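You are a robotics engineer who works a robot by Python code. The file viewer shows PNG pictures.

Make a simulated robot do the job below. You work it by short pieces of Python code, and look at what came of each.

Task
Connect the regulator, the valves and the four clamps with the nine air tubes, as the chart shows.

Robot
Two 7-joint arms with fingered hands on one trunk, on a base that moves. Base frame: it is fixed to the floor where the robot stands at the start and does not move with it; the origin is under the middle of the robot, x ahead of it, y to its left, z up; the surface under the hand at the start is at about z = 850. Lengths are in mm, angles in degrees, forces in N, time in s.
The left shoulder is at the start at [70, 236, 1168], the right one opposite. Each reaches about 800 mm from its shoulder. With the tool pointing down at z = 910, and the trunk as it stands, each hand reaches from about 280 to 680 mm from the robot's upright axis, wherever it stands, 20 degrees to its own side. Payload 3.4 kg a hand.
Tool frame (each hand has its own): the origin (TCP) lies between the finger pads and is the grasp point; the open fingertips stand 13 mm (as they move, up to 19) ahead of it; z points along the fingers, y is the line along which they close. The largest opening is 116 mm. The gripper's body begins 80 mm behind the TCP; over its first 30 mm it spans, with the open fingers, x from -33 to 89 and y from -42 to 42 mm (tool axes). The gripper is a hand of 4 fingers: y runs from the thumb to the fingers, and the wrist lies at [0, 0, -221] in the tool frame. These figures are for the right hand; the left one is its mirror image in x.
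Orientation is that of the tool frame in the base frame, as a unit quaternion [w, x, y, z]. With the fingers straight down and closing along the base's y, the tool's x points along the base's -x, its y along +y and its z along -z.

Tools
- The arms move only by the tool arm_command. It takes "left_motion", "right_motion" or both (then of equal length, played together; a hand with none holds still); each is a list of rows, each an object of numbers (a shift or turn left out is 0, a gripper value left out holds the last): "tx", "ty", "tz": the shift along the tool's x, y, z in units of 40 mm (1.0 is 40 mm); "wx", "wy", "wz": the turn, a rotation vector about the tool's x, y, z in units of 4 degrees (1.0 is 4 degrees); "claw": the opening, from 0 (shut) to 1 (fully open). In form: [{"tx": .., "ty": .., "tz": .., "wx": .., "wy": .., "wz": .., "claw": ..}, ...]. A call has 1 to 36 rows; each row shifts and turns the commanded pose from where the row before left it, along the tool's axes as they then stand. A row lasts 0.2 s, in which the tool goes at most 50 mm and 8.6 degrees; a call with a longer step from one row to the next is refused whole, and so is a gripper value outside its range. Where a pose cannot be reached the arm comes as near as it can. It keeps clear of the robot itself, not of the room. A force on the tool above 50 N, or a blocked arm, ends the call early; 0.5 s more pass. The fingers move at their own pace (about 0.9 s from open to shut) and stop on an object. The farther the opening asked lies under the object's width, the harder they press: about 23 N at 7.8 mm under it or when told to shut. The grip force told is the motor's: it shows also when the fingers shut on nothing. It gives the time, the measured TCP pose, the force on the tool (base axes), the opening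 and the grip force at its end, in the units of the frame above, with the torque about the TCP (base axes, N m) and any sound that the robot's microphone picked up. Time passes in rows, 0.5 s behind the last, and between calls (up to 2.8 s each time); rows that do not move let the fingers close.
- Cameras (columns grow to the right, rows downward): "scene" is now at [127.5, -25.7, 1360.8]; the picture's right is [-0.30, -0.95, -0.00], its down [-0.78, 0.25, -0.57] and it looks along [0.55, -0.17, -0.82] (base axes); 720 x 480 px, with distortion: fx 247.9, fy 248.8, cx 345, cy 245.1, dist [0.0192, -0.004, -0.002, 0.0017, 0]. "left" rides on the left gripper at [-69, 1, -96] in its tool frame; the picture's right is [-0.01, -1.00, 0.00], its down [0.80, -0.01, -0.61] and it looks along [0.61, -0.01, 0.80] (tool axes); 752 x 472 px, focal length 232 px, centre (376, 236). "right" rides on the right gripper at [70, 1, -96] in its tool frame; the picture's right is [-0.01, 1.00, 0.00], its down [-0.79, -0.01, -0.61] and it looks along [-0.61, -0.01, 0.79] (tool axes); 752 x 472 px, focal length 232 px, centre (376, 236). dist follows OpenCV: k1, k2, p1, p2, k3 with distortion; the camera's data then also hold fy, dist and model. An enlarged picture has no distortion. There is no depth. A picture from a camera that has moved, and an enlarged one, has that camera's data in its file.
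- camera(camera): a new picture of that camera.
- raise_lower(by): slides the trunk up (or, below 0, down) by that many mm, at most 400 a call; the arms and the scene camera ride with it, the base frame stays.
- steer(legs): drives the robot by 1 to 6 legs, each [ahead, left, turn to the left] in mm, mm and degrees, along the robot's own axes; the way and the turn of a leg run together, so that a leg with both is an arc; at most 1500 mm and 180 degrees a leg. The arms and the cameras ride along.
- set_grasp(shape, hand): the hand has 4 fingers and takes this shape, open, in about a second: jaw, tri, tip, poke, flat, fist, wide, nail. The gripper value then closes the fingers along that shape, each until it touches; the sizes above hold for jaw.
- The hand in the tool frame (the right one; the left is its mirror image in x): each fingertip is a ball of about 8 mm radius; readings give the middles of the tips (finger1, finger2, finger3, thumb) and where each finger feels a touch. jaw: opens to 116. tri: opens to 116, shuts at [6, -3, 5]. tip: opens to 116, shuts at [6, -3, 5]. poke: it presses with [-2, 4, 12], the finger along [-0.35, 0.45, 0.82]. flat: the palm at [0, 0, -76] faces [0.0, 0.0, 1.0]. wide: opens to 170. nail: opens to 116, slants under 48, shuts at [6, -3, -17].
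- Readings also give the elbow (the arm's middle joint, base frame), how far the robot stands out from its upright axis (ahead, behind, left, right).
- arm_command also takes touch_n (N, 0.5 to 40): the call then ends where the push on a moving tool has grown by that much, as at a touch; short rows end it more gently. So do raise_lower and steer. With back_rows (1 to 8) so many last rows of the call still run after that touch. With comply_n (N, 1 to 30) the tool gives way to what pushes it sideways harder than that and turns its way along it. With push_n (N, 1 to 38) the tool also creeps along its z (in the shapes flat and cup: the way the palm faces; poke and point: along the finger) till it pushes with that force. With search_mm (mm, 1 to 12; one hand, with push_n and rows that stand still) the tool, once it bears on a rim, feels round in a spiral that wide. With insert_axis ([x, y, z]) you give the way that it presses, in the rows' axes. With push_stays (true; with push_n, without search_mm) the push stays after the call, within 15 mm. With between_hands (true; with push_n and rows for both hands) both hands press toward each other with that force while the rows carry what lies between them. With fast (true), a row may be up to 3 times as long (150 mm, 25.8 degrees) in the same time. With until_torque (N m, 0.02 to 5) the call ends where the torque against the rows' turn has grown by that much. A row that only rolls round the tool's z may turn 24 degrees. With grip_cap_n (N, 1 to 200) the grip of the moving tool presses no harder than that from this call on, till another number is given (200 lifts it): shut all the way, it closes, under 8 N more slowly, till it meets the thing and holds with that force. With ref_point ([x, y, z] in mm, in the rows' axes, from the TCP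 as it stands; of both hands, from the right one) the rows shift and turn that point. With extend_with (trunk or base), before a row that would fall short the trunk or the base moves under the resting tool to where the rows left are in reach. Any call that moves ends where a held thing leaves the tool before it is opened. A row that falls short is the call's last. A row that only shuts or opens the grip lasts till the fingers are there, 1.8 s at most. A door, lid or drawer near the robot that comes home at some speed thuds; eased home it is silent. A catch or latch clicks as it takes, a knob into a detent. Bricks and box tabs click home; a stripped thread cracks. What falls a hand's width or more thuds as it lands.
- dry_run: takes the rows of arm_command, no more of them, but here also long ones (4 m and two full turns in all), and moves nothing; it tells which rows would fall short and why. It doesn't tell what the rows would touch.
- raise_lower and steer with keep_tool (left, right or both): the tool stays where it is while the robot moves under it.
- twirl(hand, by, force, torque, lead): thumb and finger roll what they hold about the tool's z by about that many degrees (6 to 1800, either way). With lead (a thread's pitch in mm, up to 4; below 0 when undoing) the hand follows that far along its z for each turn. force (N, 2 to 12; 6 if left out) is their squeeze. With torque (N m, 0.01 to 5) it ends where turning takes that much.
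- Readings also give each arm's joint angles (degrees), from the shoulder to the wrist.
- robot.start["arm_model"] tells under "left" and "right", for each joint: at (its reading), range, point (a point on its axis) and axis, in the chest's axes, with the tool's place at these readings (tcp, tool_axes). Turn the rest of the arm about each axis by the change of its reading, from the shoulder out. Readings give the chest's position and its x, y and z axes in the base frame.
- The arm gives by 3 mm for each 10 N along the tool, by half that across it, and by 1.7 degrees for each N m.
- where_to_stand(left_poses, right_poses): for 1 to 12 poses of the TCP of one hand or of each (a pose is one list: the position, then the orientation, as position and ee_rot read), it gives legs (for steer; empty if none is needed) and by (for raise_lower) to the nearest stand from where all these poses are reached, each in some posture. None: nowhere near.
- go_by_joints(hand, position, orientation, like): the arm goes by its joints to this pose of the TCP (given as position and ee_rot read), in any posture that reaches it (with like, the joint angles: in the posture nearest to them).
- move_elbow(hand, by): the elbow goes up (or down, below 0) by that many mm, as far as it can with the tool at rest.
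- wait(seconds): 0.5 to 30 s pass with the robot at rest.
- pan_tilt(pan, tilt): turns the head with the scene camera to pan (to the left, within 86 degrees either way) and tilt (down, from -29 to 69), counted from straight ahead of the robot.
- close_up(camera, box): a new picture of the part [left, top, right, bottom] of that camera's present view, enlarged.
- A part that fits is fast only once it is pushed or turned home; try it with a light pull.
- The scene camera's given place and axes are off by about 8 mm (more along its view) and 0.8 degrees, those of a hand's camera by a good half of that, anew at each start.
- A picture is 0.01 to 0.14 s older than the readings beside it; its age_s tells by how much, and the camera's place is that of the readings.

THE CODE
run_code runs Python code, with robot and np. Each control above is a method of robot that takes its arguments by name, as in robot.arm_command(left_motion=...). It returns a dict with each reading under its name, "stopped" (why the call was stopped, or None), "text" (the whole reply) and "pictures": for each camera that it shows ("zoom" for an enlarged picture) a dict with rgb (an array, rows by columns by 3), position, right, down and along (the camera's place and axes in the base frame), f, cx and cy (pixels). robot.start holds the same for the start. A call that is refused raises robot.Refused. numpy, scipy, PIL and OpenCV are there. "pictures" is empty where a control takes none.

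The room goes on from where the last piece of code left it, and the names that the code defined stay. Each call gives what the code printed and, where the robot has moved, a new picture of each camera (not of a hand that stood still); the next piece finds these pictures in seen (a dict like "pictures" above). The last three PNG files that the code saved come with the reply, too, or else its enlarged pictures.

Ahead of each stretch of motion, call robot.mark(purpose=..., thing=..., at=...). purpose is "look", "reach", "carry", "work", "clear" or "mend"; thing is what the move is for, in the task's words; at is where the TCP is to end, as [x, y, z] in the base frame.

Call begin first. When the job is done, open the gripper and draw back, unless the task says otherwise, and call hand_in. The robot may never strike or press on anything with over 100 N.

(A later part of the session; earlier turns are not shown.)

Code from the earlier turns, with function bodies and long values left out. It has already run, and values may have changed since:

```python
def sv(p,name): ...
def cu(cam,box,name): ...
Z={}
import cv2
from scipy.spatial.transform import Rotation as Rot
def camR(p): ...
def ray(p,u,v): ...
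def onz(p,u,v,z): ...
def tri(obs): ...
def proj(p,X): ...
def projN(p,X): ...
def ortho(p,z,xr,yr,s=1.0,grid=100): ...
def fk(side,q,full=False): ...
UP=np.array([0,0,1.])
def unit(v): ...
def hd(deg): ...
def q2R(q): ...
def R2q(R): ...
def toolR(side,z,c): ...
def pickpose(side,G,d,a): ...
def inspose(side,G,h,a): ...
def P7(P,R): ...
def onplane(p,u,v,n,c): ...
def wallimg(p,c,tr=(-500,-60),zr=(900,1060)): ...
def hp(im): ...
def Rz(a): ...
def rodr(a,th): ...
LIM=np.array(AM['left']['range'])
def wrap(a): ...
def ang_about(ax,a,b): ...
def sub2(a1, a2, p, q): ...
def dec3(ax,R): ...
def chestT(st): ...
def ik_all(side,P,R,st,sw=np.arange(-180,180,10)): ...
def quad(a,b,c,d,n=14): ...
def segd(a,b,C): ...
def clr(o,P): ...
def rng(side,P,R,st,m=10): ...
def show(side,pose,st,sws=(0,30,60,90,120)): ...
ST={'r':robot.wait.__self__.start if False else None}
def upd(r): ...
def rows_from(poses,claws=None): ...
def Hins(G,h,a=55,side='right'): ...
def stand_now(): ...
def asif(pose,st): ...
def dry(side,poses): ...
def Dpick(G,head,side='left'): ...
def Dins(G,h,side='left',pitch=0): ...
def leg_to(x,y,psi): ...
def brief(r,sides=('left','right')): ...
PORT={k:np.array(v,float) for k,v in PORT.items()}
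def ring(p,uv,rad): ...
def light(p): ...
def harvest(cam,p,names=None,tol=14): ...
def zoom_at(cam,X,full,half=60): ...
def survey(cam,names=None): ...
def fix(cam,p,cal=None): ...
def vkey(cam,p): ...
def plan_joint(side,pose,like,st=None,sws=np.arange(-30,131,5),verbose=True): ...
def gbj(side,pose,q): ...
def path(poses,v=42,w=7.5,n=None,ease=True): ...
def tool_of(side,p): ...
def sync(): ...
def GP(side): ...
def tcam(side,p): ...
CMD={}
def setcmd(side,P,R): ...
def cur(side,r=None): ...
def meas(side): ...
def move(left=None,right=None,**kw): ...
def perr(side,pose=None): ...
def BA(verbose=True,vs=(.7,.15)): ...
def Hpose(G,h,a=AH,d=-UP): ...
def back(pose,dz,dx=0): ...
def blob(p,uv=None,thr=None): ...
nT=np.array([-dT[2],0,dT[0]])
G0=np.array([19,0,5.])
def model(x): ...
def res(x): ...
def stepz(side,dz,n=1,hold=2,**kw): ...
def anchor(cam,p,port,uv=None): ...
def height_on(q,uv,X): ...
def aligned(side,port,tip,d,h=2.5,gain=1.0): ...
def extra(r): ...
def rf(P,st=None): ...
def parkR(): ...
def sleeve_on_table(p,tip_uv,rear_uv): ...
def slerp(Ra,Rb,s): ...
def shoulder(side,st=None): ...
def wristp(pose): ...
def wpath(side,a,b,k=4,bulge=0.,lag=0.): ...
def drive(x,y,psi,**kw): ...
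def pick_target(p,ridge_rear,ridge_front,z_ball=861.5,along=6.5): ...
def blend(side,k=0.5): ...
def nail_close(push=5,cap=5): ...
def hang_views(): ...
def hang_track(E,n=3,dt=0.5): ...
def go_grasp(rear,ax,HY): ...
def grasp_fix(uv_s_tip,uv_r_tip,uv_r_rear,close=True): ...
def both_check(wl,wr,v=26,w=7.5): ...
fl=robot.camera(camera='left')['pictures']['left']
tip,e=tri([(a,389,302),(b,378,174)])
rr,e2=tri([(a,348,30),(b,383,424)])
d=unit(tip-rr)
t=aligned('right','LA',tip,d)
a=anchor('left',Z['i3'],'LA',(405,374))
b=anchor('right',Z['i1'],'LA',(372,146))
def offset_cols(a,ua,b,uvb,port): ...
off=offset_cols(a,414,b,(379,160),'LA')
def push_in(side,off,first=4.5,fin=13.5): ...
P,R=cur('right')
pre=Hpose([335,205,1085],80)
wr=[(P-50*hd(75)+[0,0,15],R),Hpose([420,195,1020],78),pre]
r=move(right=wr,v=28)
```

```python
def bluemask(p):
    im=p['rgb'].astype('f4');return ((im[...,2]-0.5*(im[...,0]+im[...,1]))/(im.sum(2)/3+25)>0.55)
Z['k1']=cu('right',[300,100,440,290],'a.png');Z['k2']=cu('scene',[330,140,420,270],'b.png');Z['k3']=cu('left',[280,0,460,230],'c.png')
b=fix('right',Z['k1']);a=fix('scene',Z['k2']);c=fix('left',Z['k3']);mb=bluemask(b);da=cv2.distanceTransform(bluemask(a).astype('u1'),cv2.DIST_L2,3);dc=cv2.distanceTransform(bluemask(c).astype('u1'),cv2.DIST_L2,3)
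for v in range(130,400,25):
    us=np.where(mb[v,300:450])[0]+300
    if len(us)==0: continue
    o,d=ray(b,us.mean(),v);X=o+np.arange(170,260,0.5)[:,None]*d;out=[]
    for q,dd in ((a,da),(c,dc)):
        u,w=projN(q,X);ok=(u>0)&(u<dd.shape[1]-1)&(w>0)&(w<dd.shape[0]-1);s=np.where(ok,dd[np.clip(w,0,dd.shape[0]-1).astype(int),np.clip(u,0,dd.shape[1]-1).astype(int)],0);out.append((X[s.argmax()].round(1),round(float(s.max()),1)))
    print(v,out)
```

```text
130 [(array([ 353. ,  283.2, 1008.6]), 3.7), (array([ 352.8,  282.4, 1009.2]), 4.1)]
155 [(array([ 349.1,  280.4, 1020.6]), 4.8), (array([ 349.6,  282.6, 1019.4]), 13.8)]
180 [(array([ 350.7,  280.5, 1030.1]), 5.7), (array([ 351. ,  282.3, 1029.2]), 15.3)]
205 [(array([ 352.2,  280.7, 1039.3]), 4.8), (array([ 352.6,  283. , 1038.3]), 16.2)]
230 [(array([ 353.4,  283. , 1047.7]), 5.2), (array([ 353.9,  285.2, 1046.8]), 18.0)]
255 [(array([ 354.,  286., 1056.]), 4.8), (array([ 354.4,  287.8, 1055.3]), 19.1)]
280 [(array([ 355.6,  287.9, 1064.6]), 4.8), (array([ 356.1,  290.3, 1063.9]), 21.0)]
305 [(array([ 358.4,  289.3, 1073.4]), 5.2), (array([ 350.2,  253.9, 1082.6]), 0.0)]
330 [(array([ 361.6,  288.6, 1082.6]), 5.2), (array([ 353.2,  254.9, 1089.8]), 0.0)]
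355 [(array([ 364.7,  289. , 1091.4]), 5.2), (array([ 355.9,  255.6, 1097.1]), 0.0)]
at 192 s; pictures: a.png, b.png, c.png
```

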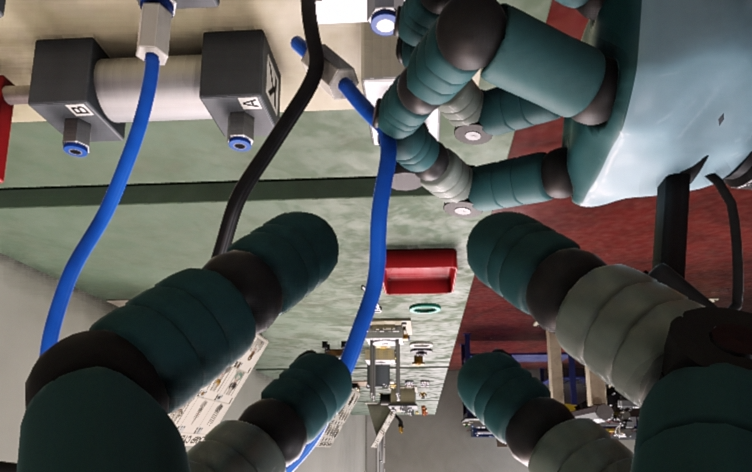

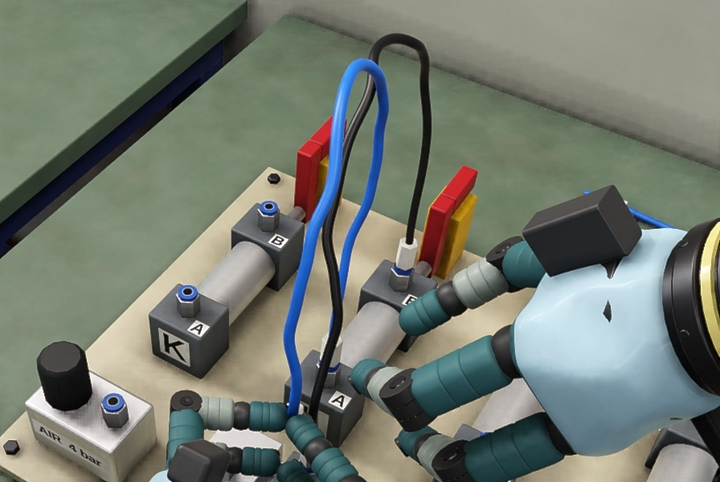

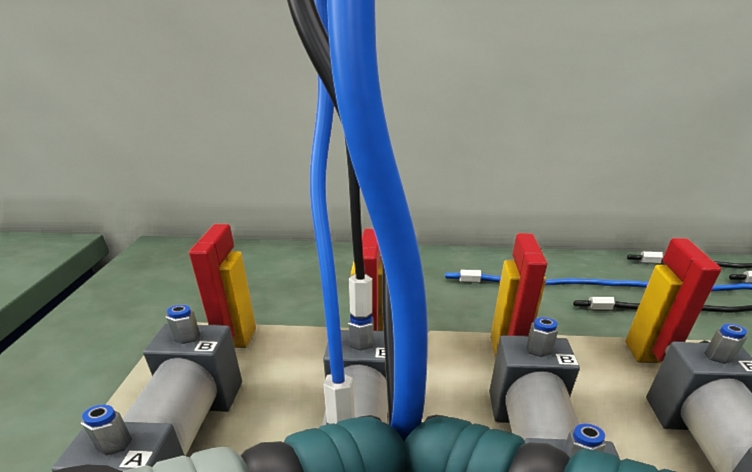

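```python
g=Hpose([354.8,288,1060],80);g=(g[0]+g[1]@np.array([0,-1.8,0]),g[1])
wr=[(g[0]-35*hd(80)+[0,0,12],g[1]),g];print(both_check([cur('left')],wr))
r=move(right=wr,v=22,hold=1);brief(r);perr('right')
Z['h2']=cu('right',[316,130,446,260],'a.png');Z['k3']=cu('left',[280,60,460,230],'b.png')
```

```text
ends apart max 138 hands apart min 20
True
t 194.5 stopped: None | base [-54.0, 130.8, 9.9] chest z 1226.7
  left [360.3, 280.0, 987.3] F [-0.8, 0.1, 0.1] w 0.2 gf 5.1 q [  2.  44. -57. 135. -52. -54. 166.] E [ -34.  550. 1013.]
  right [358.3, 299.3, 1074.9] F [0.2, 0.6, -0.2] w 26.9 gf 0.0 q [ 79.  28. -77. 114.  73. -61. -74.] E [ 321. -147. 1187.]
  > right joints allow a turn about the tool's z of: [280.0, -100.0]
  err right [-0.1  1.  -1.5] [-0.2 -0.2 -0.2]
at 195 s; pictures: scene, right, a.png, b.png
```

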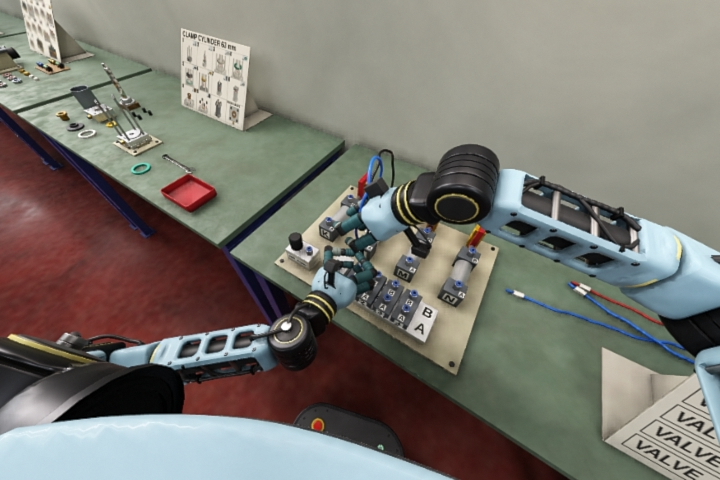

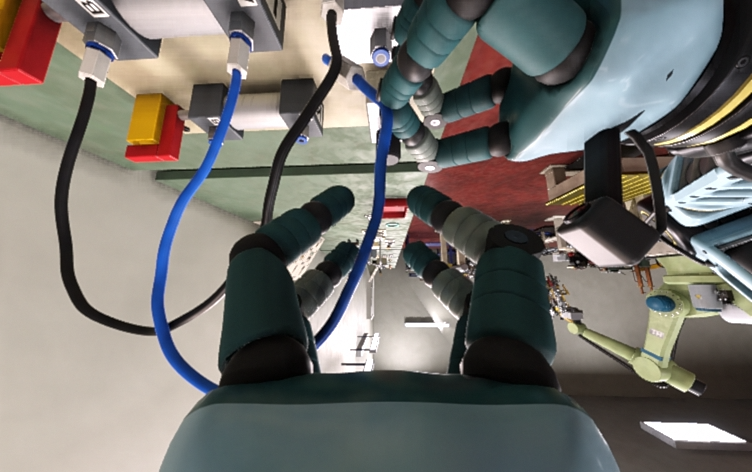

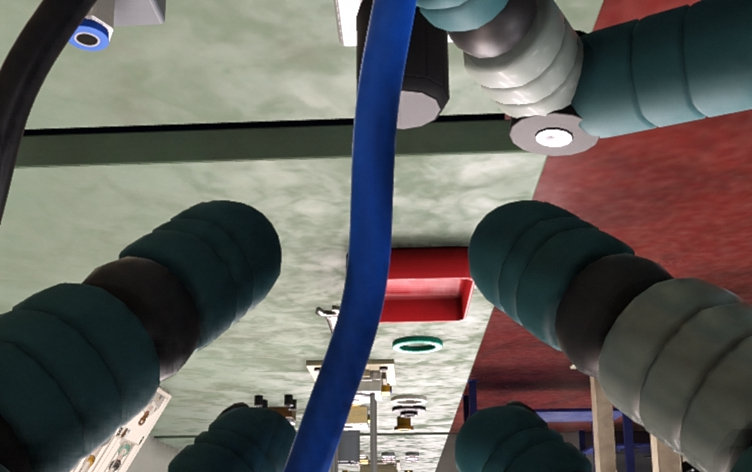

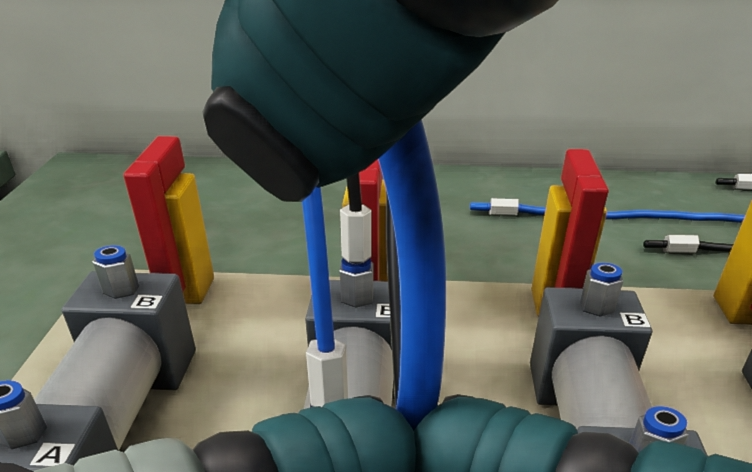

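```python
P,R=cur('right');r=move(right=[(P+R@(np.array([0,-1.2,0])+1.0*nT),R)],check=False)
r=upd(robot.arm_command(right_motion=[{"claw":0.0},{"tz":0}],grip_cap_n=7));brief(r,['right']);print(r['right_fingertips'])
Z['h2']=cu('right',[316,130,446,260],'a.png')
```

```text
t 196.9 stopped: None | base [-54.0, 130.8, 9.9] chest z 1226.7
  right [358.5, 299.6, 1076.6] F [-0.3, -0.7, 2.0] w 0.2 gf 6.9 q [ 79.  28. -77. 113.  74. -61. -74.] E [ 323. -147. 1185.]
  > right joints allow a turn about the tool's z of: [280.0, -100.0]
[[19.5, 11.6, 6.0], [-18.7, 7.8, 4.7], [-19.4, -2.5, 5.0], [17.4, -5.3, 6.2]]
at 197 s; pictures: scene, right, a.png
```

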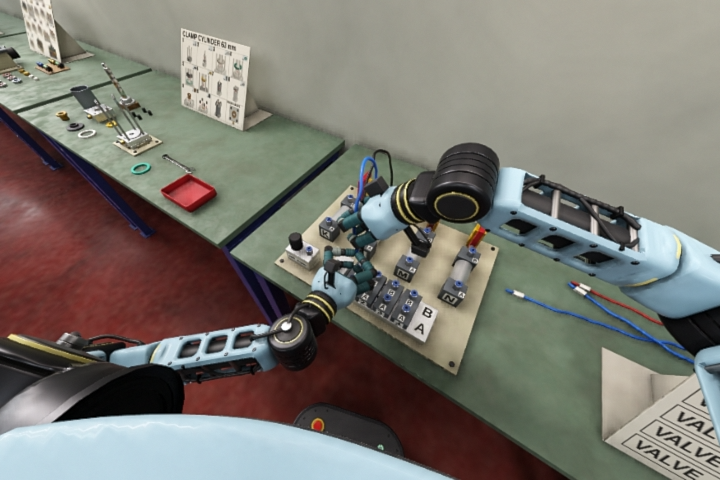

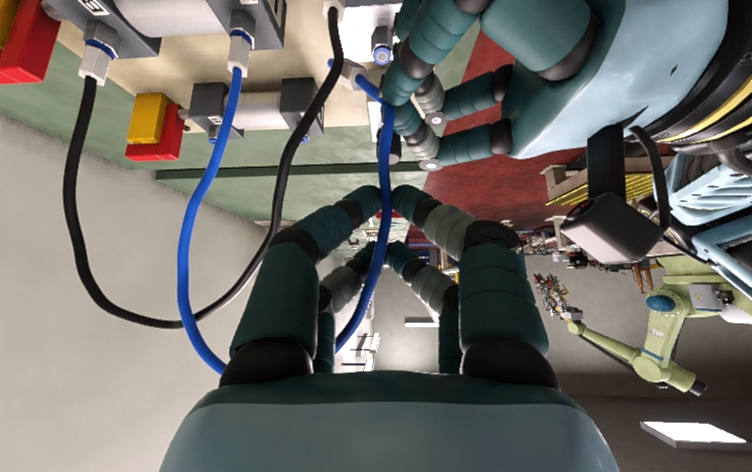

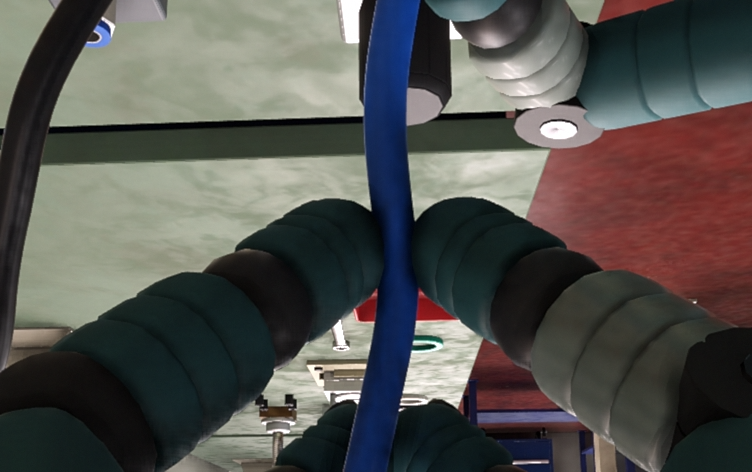

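```python
import inspect
fs=robot.camera(camera='scene')['pictures']['scene'];fl=robot.camera(camera='left')['pictures']['left'];fr=robot.camera(camera='right')['pictures']['right']
sv(zoom_at('scene',np.array([360,283,1000.]),fs,70),'a.png');sv(fl,'b.png');sv(fr,'c.png')
brief(ST['r'])
```

```text
t 196.9 stopped: None | base [-54.0, 130.8, 9.9] chest z 1226.7
  left [360.4, 280.0, 987.0] F [-0.2, -0.4, -2.1] w 0.2 gf 4.6 q [  2.  44. -57. 135. -52. -54. 166.] E [ -34.  550. 1013.]
  right [358.5, 299.6, 1076.6] F [-0.3, -0.7, 2.0] w 0.2 gf 6.9 q [ 79.  28. -77. 113.  74. -61. -74.] E [ 323. -147. 1185.]
  > right joints allow a turn about the tool's z of: [280.0, -100.0]
at 197 s; pictures: a.png, b.png, c.png
```

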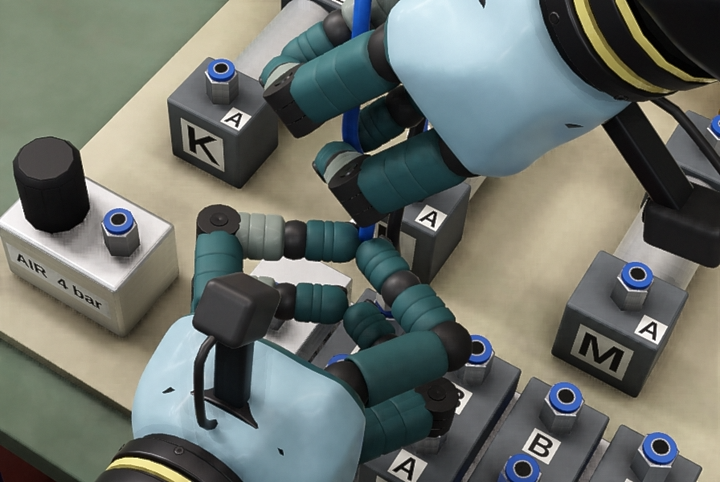

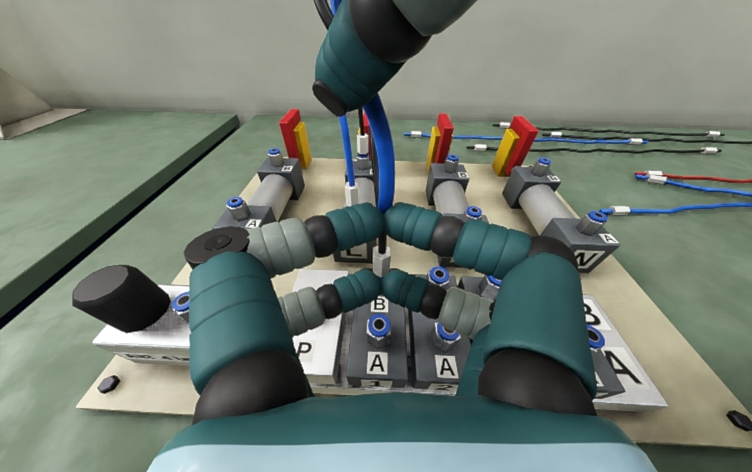

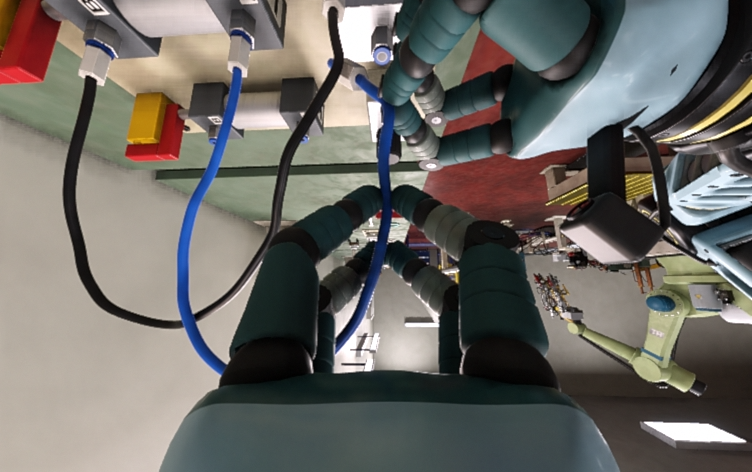

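```python
cu('right',[300,40,460,240],'a.png');cu('left',[290,40,460,260],'b.png')
r=ST['r'];print(r['right_fingertips'],r.get('right_touch'),r['left_fingertips'],r.get('left_touch'))
```

```text
[[19.5, 11.6, 6.0], [-18.7, 7.8, 4.7], [-19.4, -2.5, 5.0], [17.4, -5.3, 6.2]] None [[-19.8, 8.6, -17.4], [18.7, 7.8, -18.4], [18.4, -6.8, -18.9], [-18.7, -7.6, -16.7]] None
at 197 s; pictures: a.png, b.png
```

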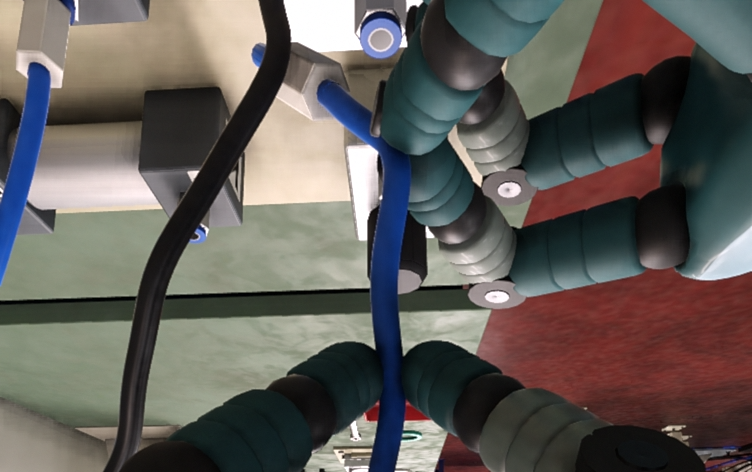

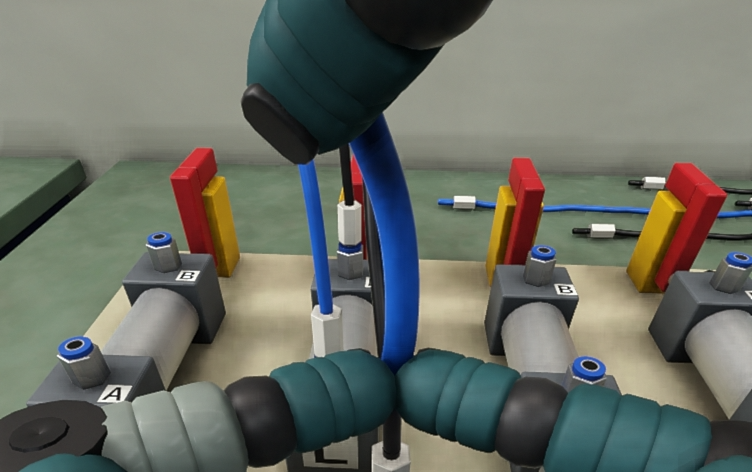

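```python
robot.mark(purpose='mend',thing='blue tube end for valve 1 port A',at=[360,281,988])
r=upd(robot.arm_command(left_motion=[{"claw":26/116.},{"tz":0},{"tz":0},{"tz":0}]));brief(r)
Z['l']=cu('left',[296,170,456,330],'a.png');Z['r']=cu('right',[320,30,450,200],'b.png')
```

```text
t 198.5 stopped: None | base [-54.0, 130.8, 9.9] chest z 1226.7
  left [360.4, 280.0, 987.3] F [-0.4, -0.1, -0.1] w 25.9 gf 0.1 q [  2.  44. -57. 135. -52. -54. 166.] E [ -34.  550. 1013.]
  right [358.6, 299.6, 1076.2] F [0.7, -0.5, 0.2] w 0.2 gf 7.0 q [ 79.  28. -77. 113.  73. -61. -74.] E [ 323. -147. 1185.]
  > left joints allow a turn about the tool's z of: [360.0, -90.0]
at 199 s; pictures: scene, left, a.png, b.png
```

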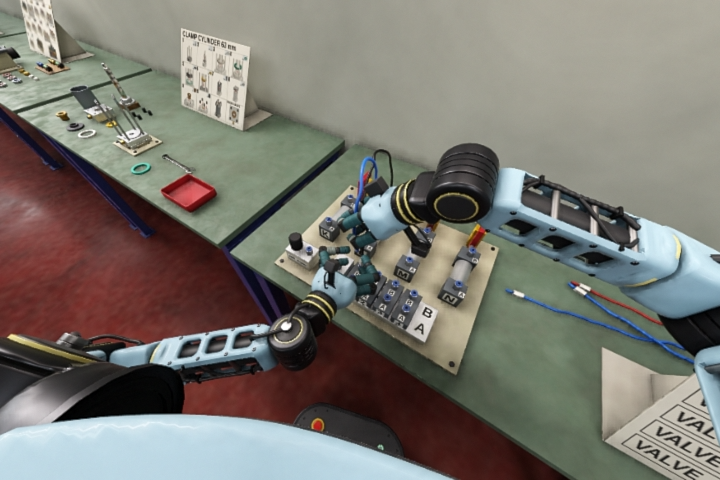

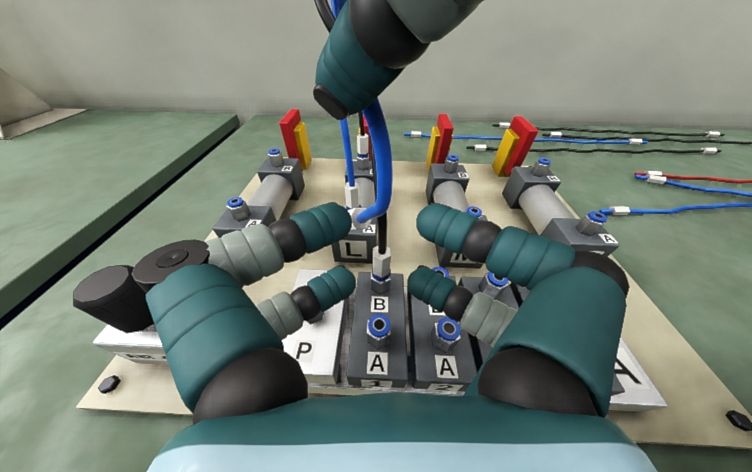

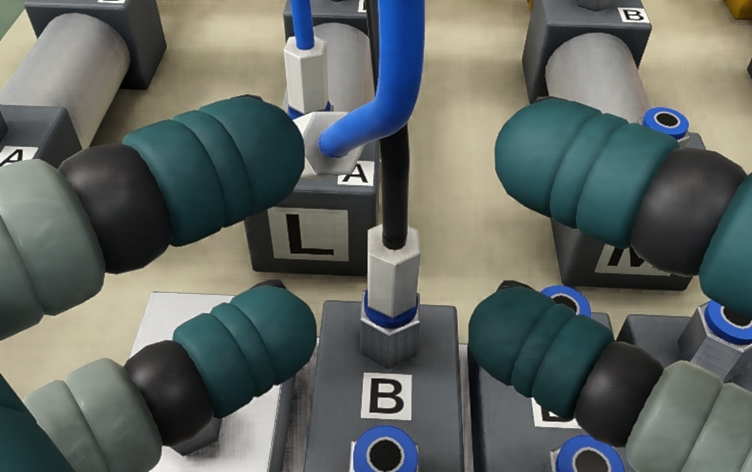

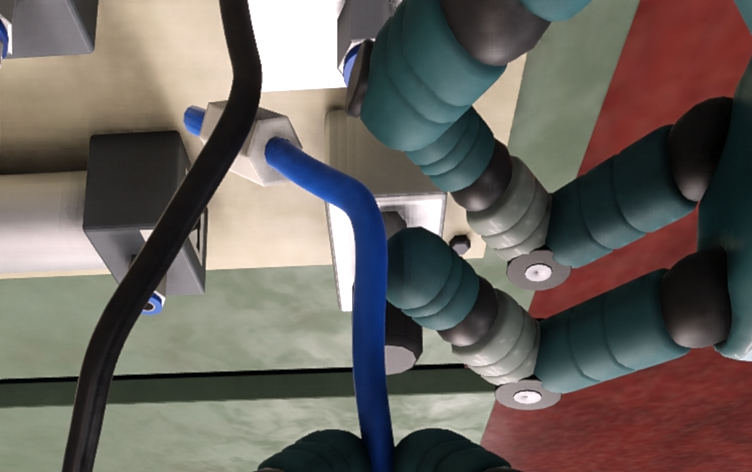

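```python
a,b=fix('left',Z['l']),fix('right',Z['r'])
rear,e=tri([(a,331,147),(b,272,152)]);print(rear,e)
k,e=tri([(a,396,112),(b,355,198)]);print(k,e)
fs=robot.camera(camera='scene')['pictures']['scene'];Z['s']=zoom_at('scene',rear,fs,30);sv(Z['s'],'a.png')
Z['r2']=cu('right',[330,55,400,115],'b.png')
print(proj(fix('scene',Z['s']),rear))
```

```text
[376.64 292.48 983.66] [0.02, 0.02]
[ 356.73  282.64 1007.28] [0.29, 0.29]
[378.09 227.79]
at 199 s; pictures: a.png, b.png
```

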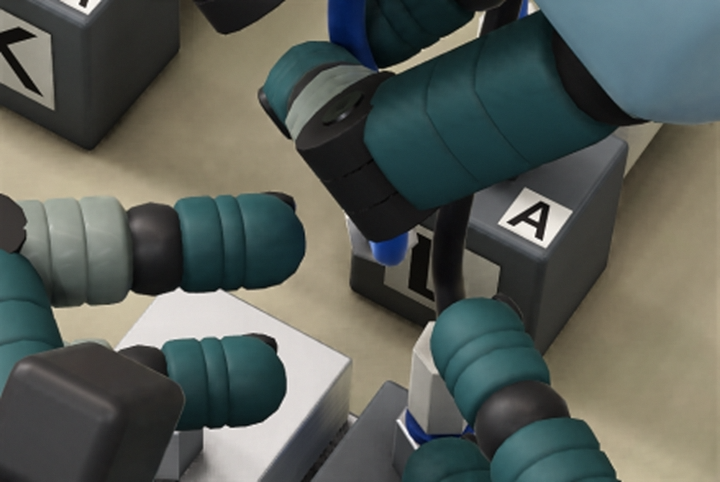

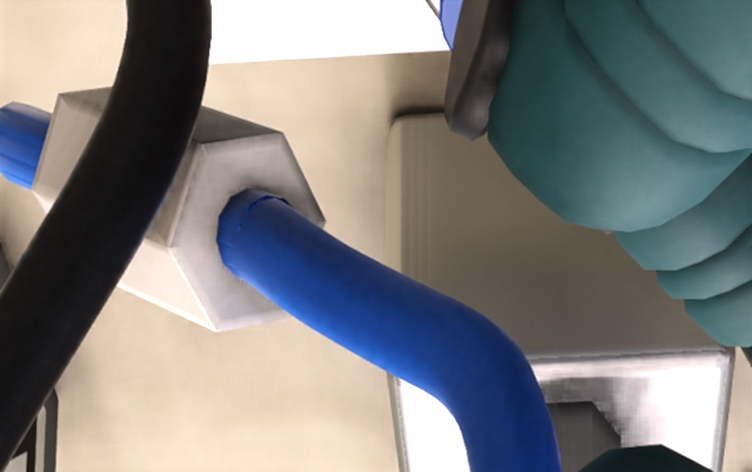

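```python
a,b=fix('left',Z['l']),fix('right',Z['r'])
o,dd=ray(b,188,118);w=o-rear;B=w@dd;C=w@w-37.7**2;ts=-B+np.array([-1,1])*np.sqrt(B*B-C)
tip=o+ts[1]*dd;d=unit(tip-rear);print('tip',tip,'d',d,np.degrees(np.arccos(-d[2])),np.degrees(np.arctan2(d[1],d[0])),'left px',proj(a,tip),'kink dir',unit(rear-k))
# black tube
fl=robot.camera(camera='left')['pictures']['left'];fr=robot.camera(camera='right')['pictures']['right']
A,Bc=fix('left',fl),fix('right',fr)
Lp=np.array([(382,250),(381,215),(378,170),(373,130),(368,105),(345,55),(326,22),(319,0)],float)
Ld=np.array([np.interp(np.linspace(0,7,200),np.arange(8),Lp[:,i]) for i in (0,1)]).T
BK=[]
for uv in [(335,15),(337,55),(320,100),(292,145),(278,190),(273,230),(255,272),(215,305)]:
    best=min((tri([(A,*l),(Bc,*uv)]) for l in Ld),key=lambda t:t[1][0]);print(uv,best);BK.append(best[0])
PL,RL=cur('left');print('left pinch',PL+RL@GP('left'),'upper',PL+RL@np.array([-19,0,-17.3]))
PR,RR=cur('right');print('right pinch',PR+RR@G0)
sv(fl,'a.png')
```

```text
tip [402.45 303.55 958.51] d [ 0.68  0.29 -0.67] 48.15667855256214 23.197967696897546 left px [284.81 156.26] kink dir [ 0.61  0.3  -0.73]
(335, 15) (array([380.67, 278.26, 950.61]), [0.76, 0.76])
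(337, 55) (array([379.03, 280.15, 975.37]), [0.08, 0.08])
(320, 100) (array([ 388.67,  281.5 , 1001.52]), [0.19, 0.19])
(292, 145) (array([ 405.52,  284.07, 1025.6 ]), [0.02, 0.02])
(278, 190) (array([ 418.44,  293.36, 1047.45]), [0.01, 0.01])
(273, 230) (array([ 428.21,  305.61, 1068.58]), [0.05, 0.05])
(255, 272) (array([ 440.62,  308.06, 1083.04]), [11.45, 11.45])
(215, 305) (array([ 462.38,  306.7 , 1092.99]), [21.6, 21.6])
left pinch [340.11 283.25 971.93] upper [ 345.38  282.79 1009.56]
right pinch [ 357.93  288.46 1060.  ]
at 199 s; pictures: a.png
```

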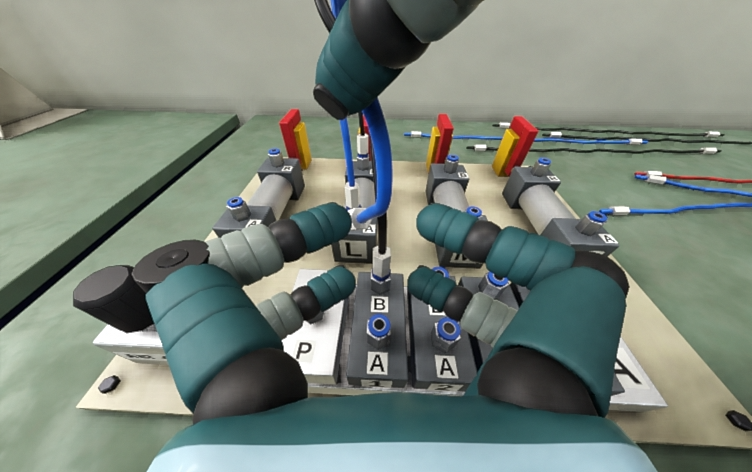

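```python
def seg(a,b,n=6): return [np.array(a)+(np.array(b)-np.array(a))*s for s in np.linspace(0,1,n)]
def handpts(side,pose,op=0.,shape='tip'):
    P,R=pose;pts=[];sg=1 if side=='right' else -1
    zt,yk,zk=(5,40,-39) if shape=='tip' else (-17,50,-38)
    for x in (19,-19):
        for s in (1,-1):
            t=[x,s*(8+op/2),zt];kn=[x,s*(yk+op/3),zk];bs=[x,s*30,-80]
            pts+=[(p,9) for p in seg(t,kn)]+[(p,12) for p in seg(kn,bs,4)]
    pts+=[(np.array([sg*x,0,-100.]),16) for x in (45,60,75)]+[(np.array([x,y,-105.]),25) for x in (-10,10) for y in (-18,18)]+[(np.array([0,0,-160.]),42),(np.array([0,0,-221.]),55)]
    return np.array([P+R@p for p,_ in pts]),np.array([r for _,r in pts])
def gap(A,B): return (np.linalg.norm(A[0][:,None]-B[0][None],axis=2)-A[1][:,None]-B[1][None]).min()
def tubepts(L): 
    X=np.array(sum([seg(L[i],L[i+1],5) for i in range(len(L)-1)],[]));return X,np.full(len(X),3.)
BKt=tubepts(BK[:6]+[np.array([440,316,1090.])])
def rot_to(d,e):
    ax=np.cross(d,e);return Rot.from_rotvec(unit(ax)*np.arccos(np.clip(d@e,-1,1))).as_matrix()
sp=rear+9*d;st=stand_now();LP=PL+RL@GP('left')
print('now',gap(handpts('right',(PR,RR)),BKt),gap(handpts('right',(PR,RR)),handpts('left',(PL,RL),26,'nail')))
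for yaw in (-45,-30,-15,0,15,30):
    M=Rz(yaw)@rot_to(d,unit(-UP-0.04*hd(-5)));T=(LP+M@(PR-sp),M@RR);H=handpts('right',T)
    print(yaw,'pinch',(T[0]+T[1]@G0).round(),'wrist',wristp(T).round(),'black',gap(H,BKt).round(),'left',gap(H,handpts('left',(PL,RL),26,'nail')).round(),'turn',np.degrees(Rot.from_matrix(M).magnitude()).round())
    show('right',T,st,(30,60,90))
```

```text
now 39.4390016309977 22.35400638737657
-45 pinch [ 385.  268. 1044.] wrist [ 426.  125. 1216.] black -1.0 left 34.0 turn 66.0
    30 [ 45.   9. -35.  96.  65. -93. -44.] E [ 268.  -78. 1053.] clr 139
    30 [  45.    9.  -35.   96. -115.   93.  136.] E [ 268.  -78. 1053.] clr 139
    60 [ 63.  25. -59.  96.  86. -72. -39.] E [ 305. -139. 1124.] clr 101
    60 [ 63.  25. -59.  96. -94.  73. 141.] E [ 305. -139. 1124.] clr 101
    90 [ 89.  31. -91.  96. 109. -51. -42.] E [ 320. -161. 1222.] clr 119
    90 [ 89.  31. -91.  96. -71.  52. 138.] E [ 320. -161. 1222.] clr 119
-30 pinch [ 387.  280. 1044.] wrist [ 464.  153. 1216.] black -6.0 left 39.0 turn 57.0
    30 [ 52.   4. -36.  82.  72. -97. -61.] E [ 283.  -50. 1078.] clr 164
    30 [  52.    4.  -36.   82. -108.   97.  119.] E [ 283.  -50. 1078.] clr 164
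    60 [ 68.  18. -61.  82.  96. -79. -59.] E [ 315. -102. 1139.] clr 131
    60 [ 68.  18. -61.  82. -84.  79. 121.] E [ 315. -102. 1139.] clr 131
    90 [ 89.  23. -90.  82. 122. -61. -65.] E [ 328. -120. 1222.] clr 142
    90 [ 89.  23. -90.  82. -58.  61. 115.] E [ 328. -120. 1222.] clr 142
-15 pinch [ 386.  293. 1044.] wrist [ 494.  189. 1216.] black 1.0 left 35.0 turn 52.0
    30 [  60.   -3.  -37.   65.   76. -102.  -77.] E [ 293.  -14. 1110.] clr 196
    30 [  60.   -3.  -37.   65. -104.  102.  103.] E [ 293.  -14. 1110.] clr 196
    60 [ 72.   8. -63.  65. 102. -87. -77.] E [ 319.  -54. 1157.] clr 177
    60 [ 72.   8. -63.  65. -78.  87. 103.] E [ 319.  -54. 1157.] clr 177
    90 [ 89.  12. -90.  65. 129. -74. -84.] E [ 330.  -67. 1222.] clr 183
    90 [ 89.  12. -90.  65. -51.  74.  96.] E [ 330.  -67. 1222.] clr 183
0 pinch [ 382.  304. 1044.] wrist [ 513.  232. 1216.] black -6.0 left 31.0 turn 50.0
    30 [  69.  -12.  -37.   43.   75. -108.  -96.] E [ 293.   31. 1154.] clr 240
    30 [  69.  -12.  -37.   43. -105.  108.   84.] E [ 293.   31. 1154.] clr 240
    60 [ 78.  -5. -63.  43. 103. -97. -96.] E [ 310.    7. 1183.] clr 242
    60 [ 78.  -5. -63.  43. -77.  97.  84.] E [ 310.    7. 1183.] clr 242
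    90 [  89.   -3.  -90.   43.  131.  -88. -101.] E [ 316.   -1. 1222.] clr 244
    90 [ 89.  -3. -90.  43. -49.  88.  79.] E [ 316.   -1. 1222.] clr 244
15 pinch [ 375.  314. 1044.] wrist [ 520.  279. 1216.] black -4.0 left 28.0 turn 53.0
30 pinch [ 366.  322. 1044.] wrist [ 515.  325. 1216.] black -9.0 left 24.0 turn 58.0
at 199 s; pictures: none, as the robot has not moved
```

```python
print(LIM.T)
for sh in ([0,0,0],[-12,0,0],[-12,0,12],[-20,0,10],[0,0,25],[-10,-10,10]):
    TL=(PL+sh,RL);print(sh,'left wrist dist',np.linalg.norm(wristp(TL)-shoulder('left')).round(),end=' ')
    for yaw in (-45,-30,-15):
        M=Rz(yaw)@rot_to(d,unit(-UP-0.04*hd(-5)));T=(LP+sh+M@(PR-sp),M@RR)
        gs=[]
        for s in np.linspace(0,1,8):
            Rs=slerp(RR,T[1],s);Ms=Rs@RR.T;kk=k+s*((LP+sh+M@(k-sp))-k);gs.append(gap(handpts('right',(kk+Ms@(PR-k),Rs)),BKt))
        print(yaw,np.round(min(gs)),end='; ')
    print()
```

```text
[[ -66.  -23. -147.    2. -164. -115. -172.]
 [ 170.  147.  147.  144.  164.  115.  172.]]
[0, 0, 0] left wrist dist 277.0 -45 -1.0; -30 -7.0; -15 -7.0; 
[-12, 0, 0] left wrist dist 270.0 -45 3.0; -30 -6.0; -15 -7.0; 
[-12, 0, 12] left wrist dist 261.0 -45 9.0; -30 -1.0; -15 -7.0; 
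[-20, 0, 10] left wrist dist 258.0 -45 11.0; -30 3.0; -15 -5.0; 
[0, 0, 25] left wrist dist 259.0 -45 10.0; -30 -3.0; -15 -6.0; 
[-10, -10, 10] left wrist dist 267.0 -45 12.0; -30 -0.0; -15 -4.0;
at 199 s; pictures: none, as the robot has not moved
```

```python
sh=np.array([-10,-3,10.]);TL=(PL+sh,RL)
M=Rz(-42)@rot_to(d,unit(-UP-0.04*hd(-5)));TR=(LP+sh+M@(PR-sp),M@RR)
def mid(s,extra=np.zeros(3)):
    Rs=slerp(RR,TR[1],s);Ms=Rs@RR.T;kk=k+s*((LP+sh+M@(k-sp))-k)+extra;return (kk+Ms@(PR-k),Rs)
way=[mid(0.33,np.array([-2,1,3.])),mid(0.66,np.array([0,1,2.])),TR]
pa=path([(PR,RR)]+way,20,6);pl=path([(PL,RL),TL],20,6,n=len(pa)-1)
BKs=(np.vstack([BKt[0],seg(PORT['1B']+[0,0,2],PORT['1B']+[0,0,24])]),np.r_[BKt[1],[7]*6])
for (P,R),pL in zip(pa,pl):
    Ms=R@RR.T;S=np.array([P+Ms@(x-PR) for x in seg(rear,rear+22*d,4)+seg(rear+26*d,tip,3)+seg(k,rear,4)]);S=(S,np.array([7]*4+[3]*7))
    print(S[0][0].round(),'black',gap(S,BKs).round(),'left',gap(S,handpts('left',pL,32,'nail')).round(),'hands',gap(handpts('right',(P,R)),handpts('left',pL,32,'nail')).round(),'finger-black',gap(handpts('right',(P,R)),BKt).round())
move(left=[TL],right=way,v=20,w=6,dryonly=True)
```

```text
[377. 292. 984.] black 3.0 left 14.0 hands 22.0 finger-black 39.0
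[374. 292. 984.] black 3.0 left 13.0 hands 25.0 finger-black 39.0
[370. 290. 985.] black 3.0 left 13.0 hands 29.0 finger-black 37.0
[366. 289. 986.] black 3.0 left 12.0 hands 34.0 finger-black 33.0
[361. 288. 987.] black 3.0 left 12.0 hands 40.0 finger-black 28.0
[357. 287. 987.] black 6.0 left 12.0 hands 42.0 finger-black 23.0
[354. 285. 987.] black 8.0 left 12.0 hands 42.0 finger-black 19.0
[350. 284. 988.] black 12.0 left 10.0 hands 42.0 finger-black 13.0
[346. 283. 988.] black 18.0 left 9.0 hands 43.0 finger-black 10.0
[341. 282. 989.] black 25.0 left 8.0 hands 41.0 finger-black 7.0
[337. 281. 990.] black 31.0 left 7.0 hands 39.0 finger-black 6.0
[332. 280. 991.] black 37.0 left 8.0 hands 37.0 finger-black 7.0
[330. 280. 991.] black 39.0 left 8.0 hands 36.0 finger-black 8.0
12 rows; every row is in reach
left fingertips at the last pose, as now bent (base frame): [[338.0, 299.0, 1018.0], [333.0, 300.0, 981.0], [330.0, 258.0, 981.0], [335.0, 257.0, 1018.0]]
right fingertips at the last pose, as now bent (base frame): [[371.0, 277.0, 1061.0], [408.0, 287.0, 1064.0], [411.0, 279.0, 1057.0], [378.0, 265.0, 1049.0]]
at 199 s; pictures: scene
```

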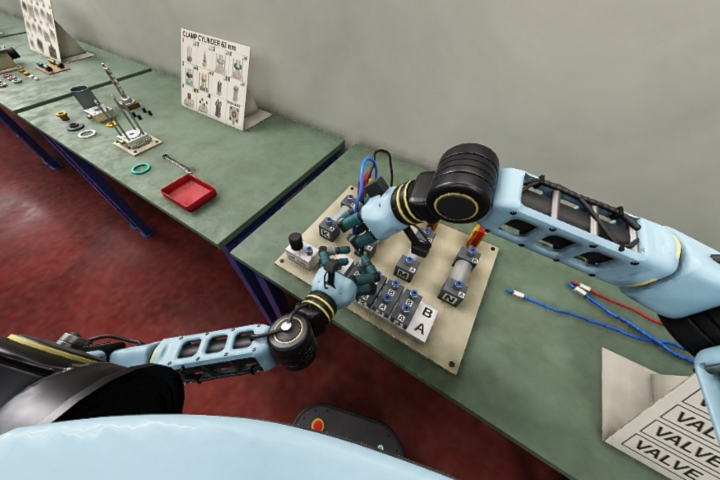

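```python
robot.mark(purpose='mend',thing='blue tube end for valve 1 port A',at=[float(v) for v in TR[0]])
r=move(left=[TL],right=way,lclaw=30,rclaw=0,v=20,w=6,hold=1,grip_cap_n=200);brief(r)
Z['l']=cu('left',[296,200,456,340],'a.png');Z['r']=cu('right',[320,30,450,200],'b.png')
```

```text
t 201.3 stopped: None | base [-54.0, 130.8, 9.9] chest z 1229.0
  left [351.7, 277.2, 997.2] F [-0.4, -0.3, 0.4] w 29.1 gf 0.2 q [-12.  36. -46. 137. -53. -46. 156.] E [-82. 512. 997.]
  right [393.8, 272.5, 1059.5] F [0.4, 0.2, 0.3] w 0.2 gf 22.8 q [ 73.  29. -70.  98.  95. -66. -40.] E [ 316. -152. 1165.]
  > left joints allow a turn about the tool's z of: [360.0, -90.0]
  > right joints allow a turn about the tool's z of: [210.0, -130.0]
at 201 s; pictures: scene, right, left, a.png, b.png
```

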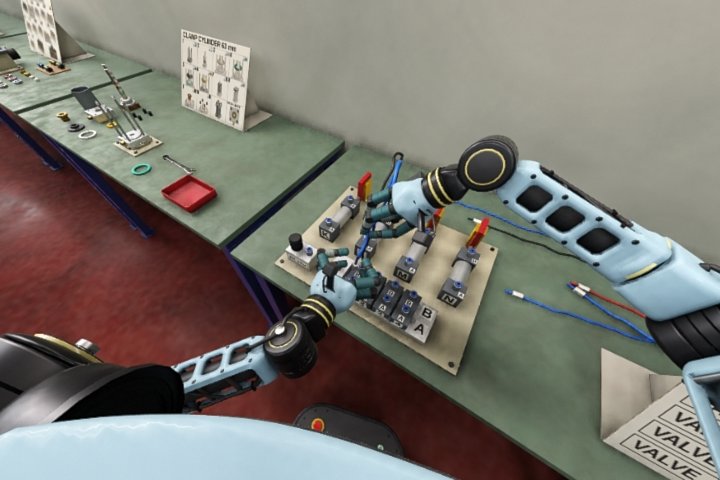

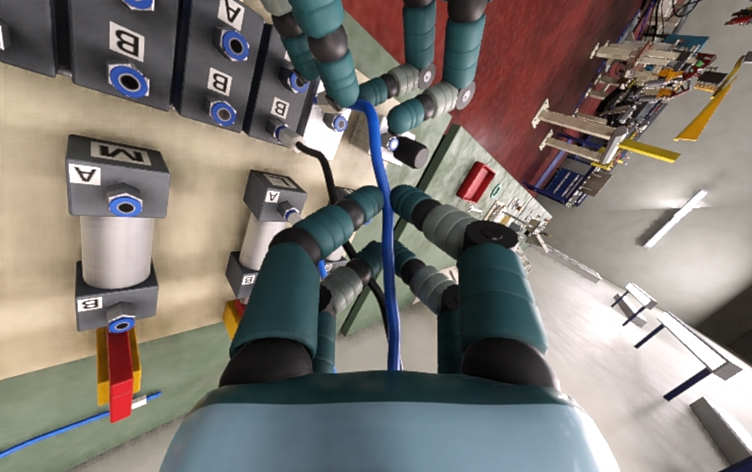

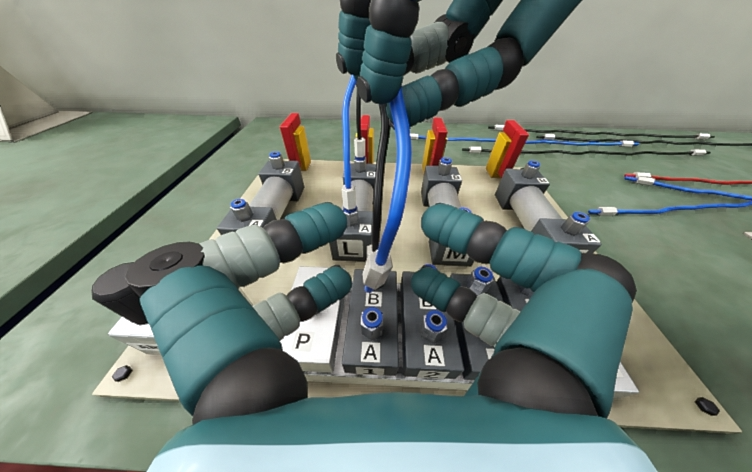

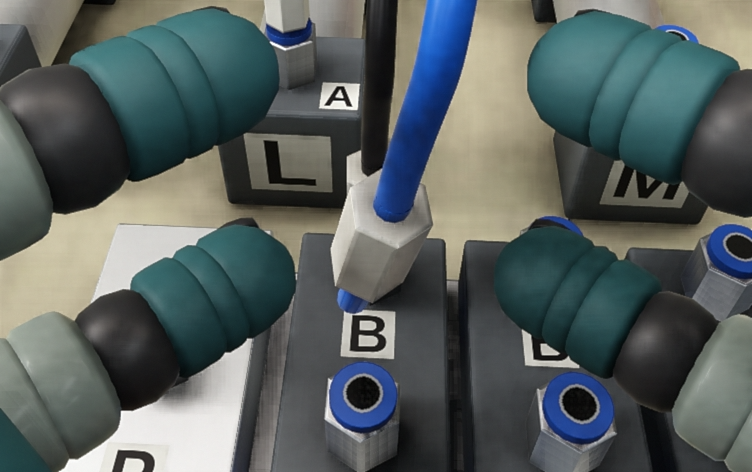

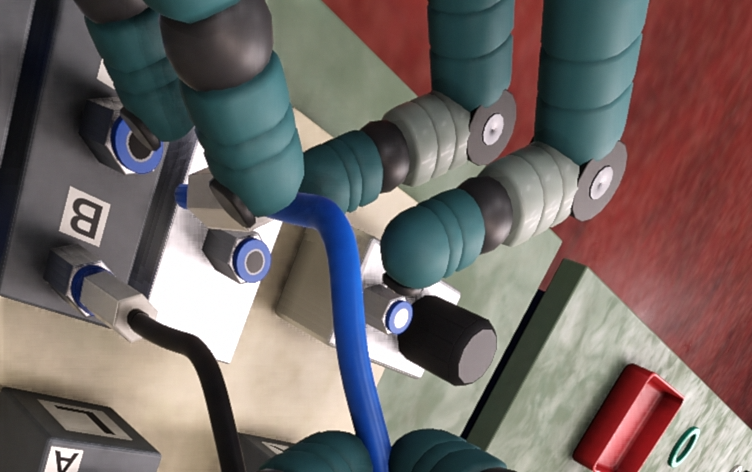

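```python
a,b=fix('left',Z['l']),fix('right',Z['r'])
tip,e=tri([(a,347,303),(b,180,195)]);print('tip',tip,e)
best=min((tri([(a,392,210),(b,u,195+(u-180)*0.11)]) for u in np.arange(230,290,1.)),key=lambda t:abs(np.linalg.norm(t[0]-tip)-37.7)+t[1][0]);rear=best[0];print('rear',best,np.linalg.norm(rear-tip),proj(b,rear))
k,e=min((tri([(a,392+(210-v)*0.33,v),(b,327,214)]) for v in np.arange(20,180,2.)),key=lambda t:t[1][0]);print('kink',k,e,proj(a,k))
d=unit(tip-rear);print('d',d,np.degrees(np.arccos(-d[2])),np.degrees(np.arctan2(d[1],d[0])),'kinkdir',unit(rear-k))
PL,RL=cur('left');LP=PL+RL@GP('left');print('left pinch',LP,'upper',PL+RL@np.array([-19,0,-17.3]));PR,RR=cur('right');print('right pinch',PR+RR@G0)
fs=robot.camera(camera='scene')['pictures']['scene'];Z['s']=zoom_at('scene',rear,fs,30);sv(Z['s'],'a.png');s=fix('scene',Z['s']);print(proj(s,rear),proj(s,tip),proj(s,k))
```

```text
tip [348.64 285.59 946.34] [0.55, 0.55]
rear (array([342.95, 278.86, 983.07]), [1.19, 1.19]) 37.77537542185473 [240.09 196.67]
kink [ 339.19  272.63 1019.79] [0.03, 0.03] [449.27  35.82]
d [ 0.15  0.18 -0.97] 13.484882155880147 49.77909292187805 kinkdir [ 0.1   0.17 -0.98]
left pinch [330.11 280.25 981.93] upper [ 335.38  279.79 1019.56]
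right pinch [ 375.35  267.66 1054.31]
[381.32 222.82] [351.71 294.05] [416.9  132.29]
at 201 s; pictures: a.png
```

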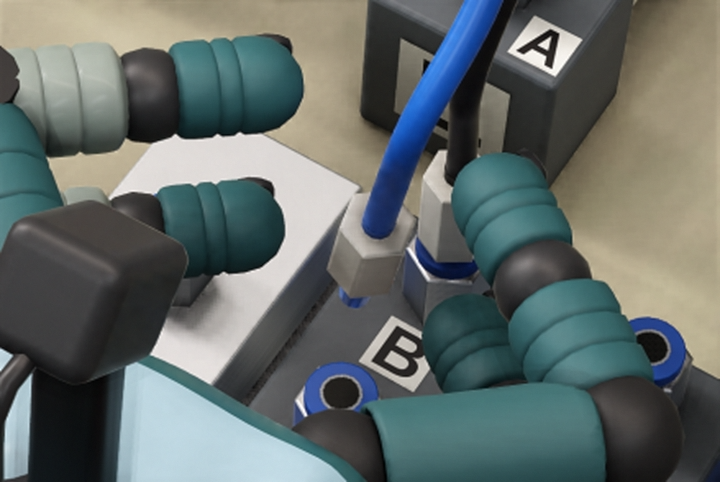

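```python
tip,e=tri([(a,347,303),(b,180,195),(s,351,301)]);rear2,e2=tri([(a,392,210),(s,376,231)]);print(tip,e,rear2,e2,np.linalg.norm(tip-rear2))
d=unit(0.5*unit(tip-rear)+0.5*unit(tip-k));rear=tip-37.7*d;print(d,rear)
def Dax(G,d,h):
    d=unit(d);z=unit(hd(h)-d*(hd(h)@d));R=toolR('left',z,-d);return np.array(G,float)-R@GP('left'),R
T=Dax(rear+8.5*d,d,-5);print(T[1],T[0]+T[1]@np.array([-19,0,-17.3]))
print(gap(handpts('right',(PR,RR)),handpts('left',T,30,'nail')),gap(BKs,handpts('left',T,30,'nail')))
r=move(left=[T],v=12,w=6,hold=1);brief(r,['left']);perr('left')
Z['l']=cu('left',[296,200,456,340],'a.png');Z['r']=cu('right',[290,50,420,160],'b.png')
fs=robot.camera(camera='scene')['pictures']['scene'];Z['s']=zoom_at('scene',rear,fs,30);sv(Z['s'],'c.png')
```

```text
[348.44 285.58 945.71] [0.34, 0.94, 0.83] [339.43 278.47 985.81] [0.16, 0.16] 41.71403323804632
[ 0.13  0.17 -0.98] [343.44 279.06 982.5 ]
[[ 0.13  0.09  0.99]
 [ 0.17  0.98 -0.11]
 [-0.98  0.19  0.12]] [ 339.53  273.95 1011.29]
40.54314152749535 27.608710535226336
t 204.0 stopped: None | base [-54.0, 130.8, 9.9] chest z 1228.4
  left [360.7, 274.9, 995.3] F [0.5, 0.1, -0.6] w 29.1 gf 0.0 q [-38.  -6. -19. 125. -51.   8. 114.] E [-165.  310.  998.]
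  > left joints allow a turn about the tool's z of: [0.0, -170.0]
  err left [ 1.6 -0.5  0.6] [0.1 0.1 0.3]
at 204 s; pictures: scene, left, a.png, b.png, c.png
```

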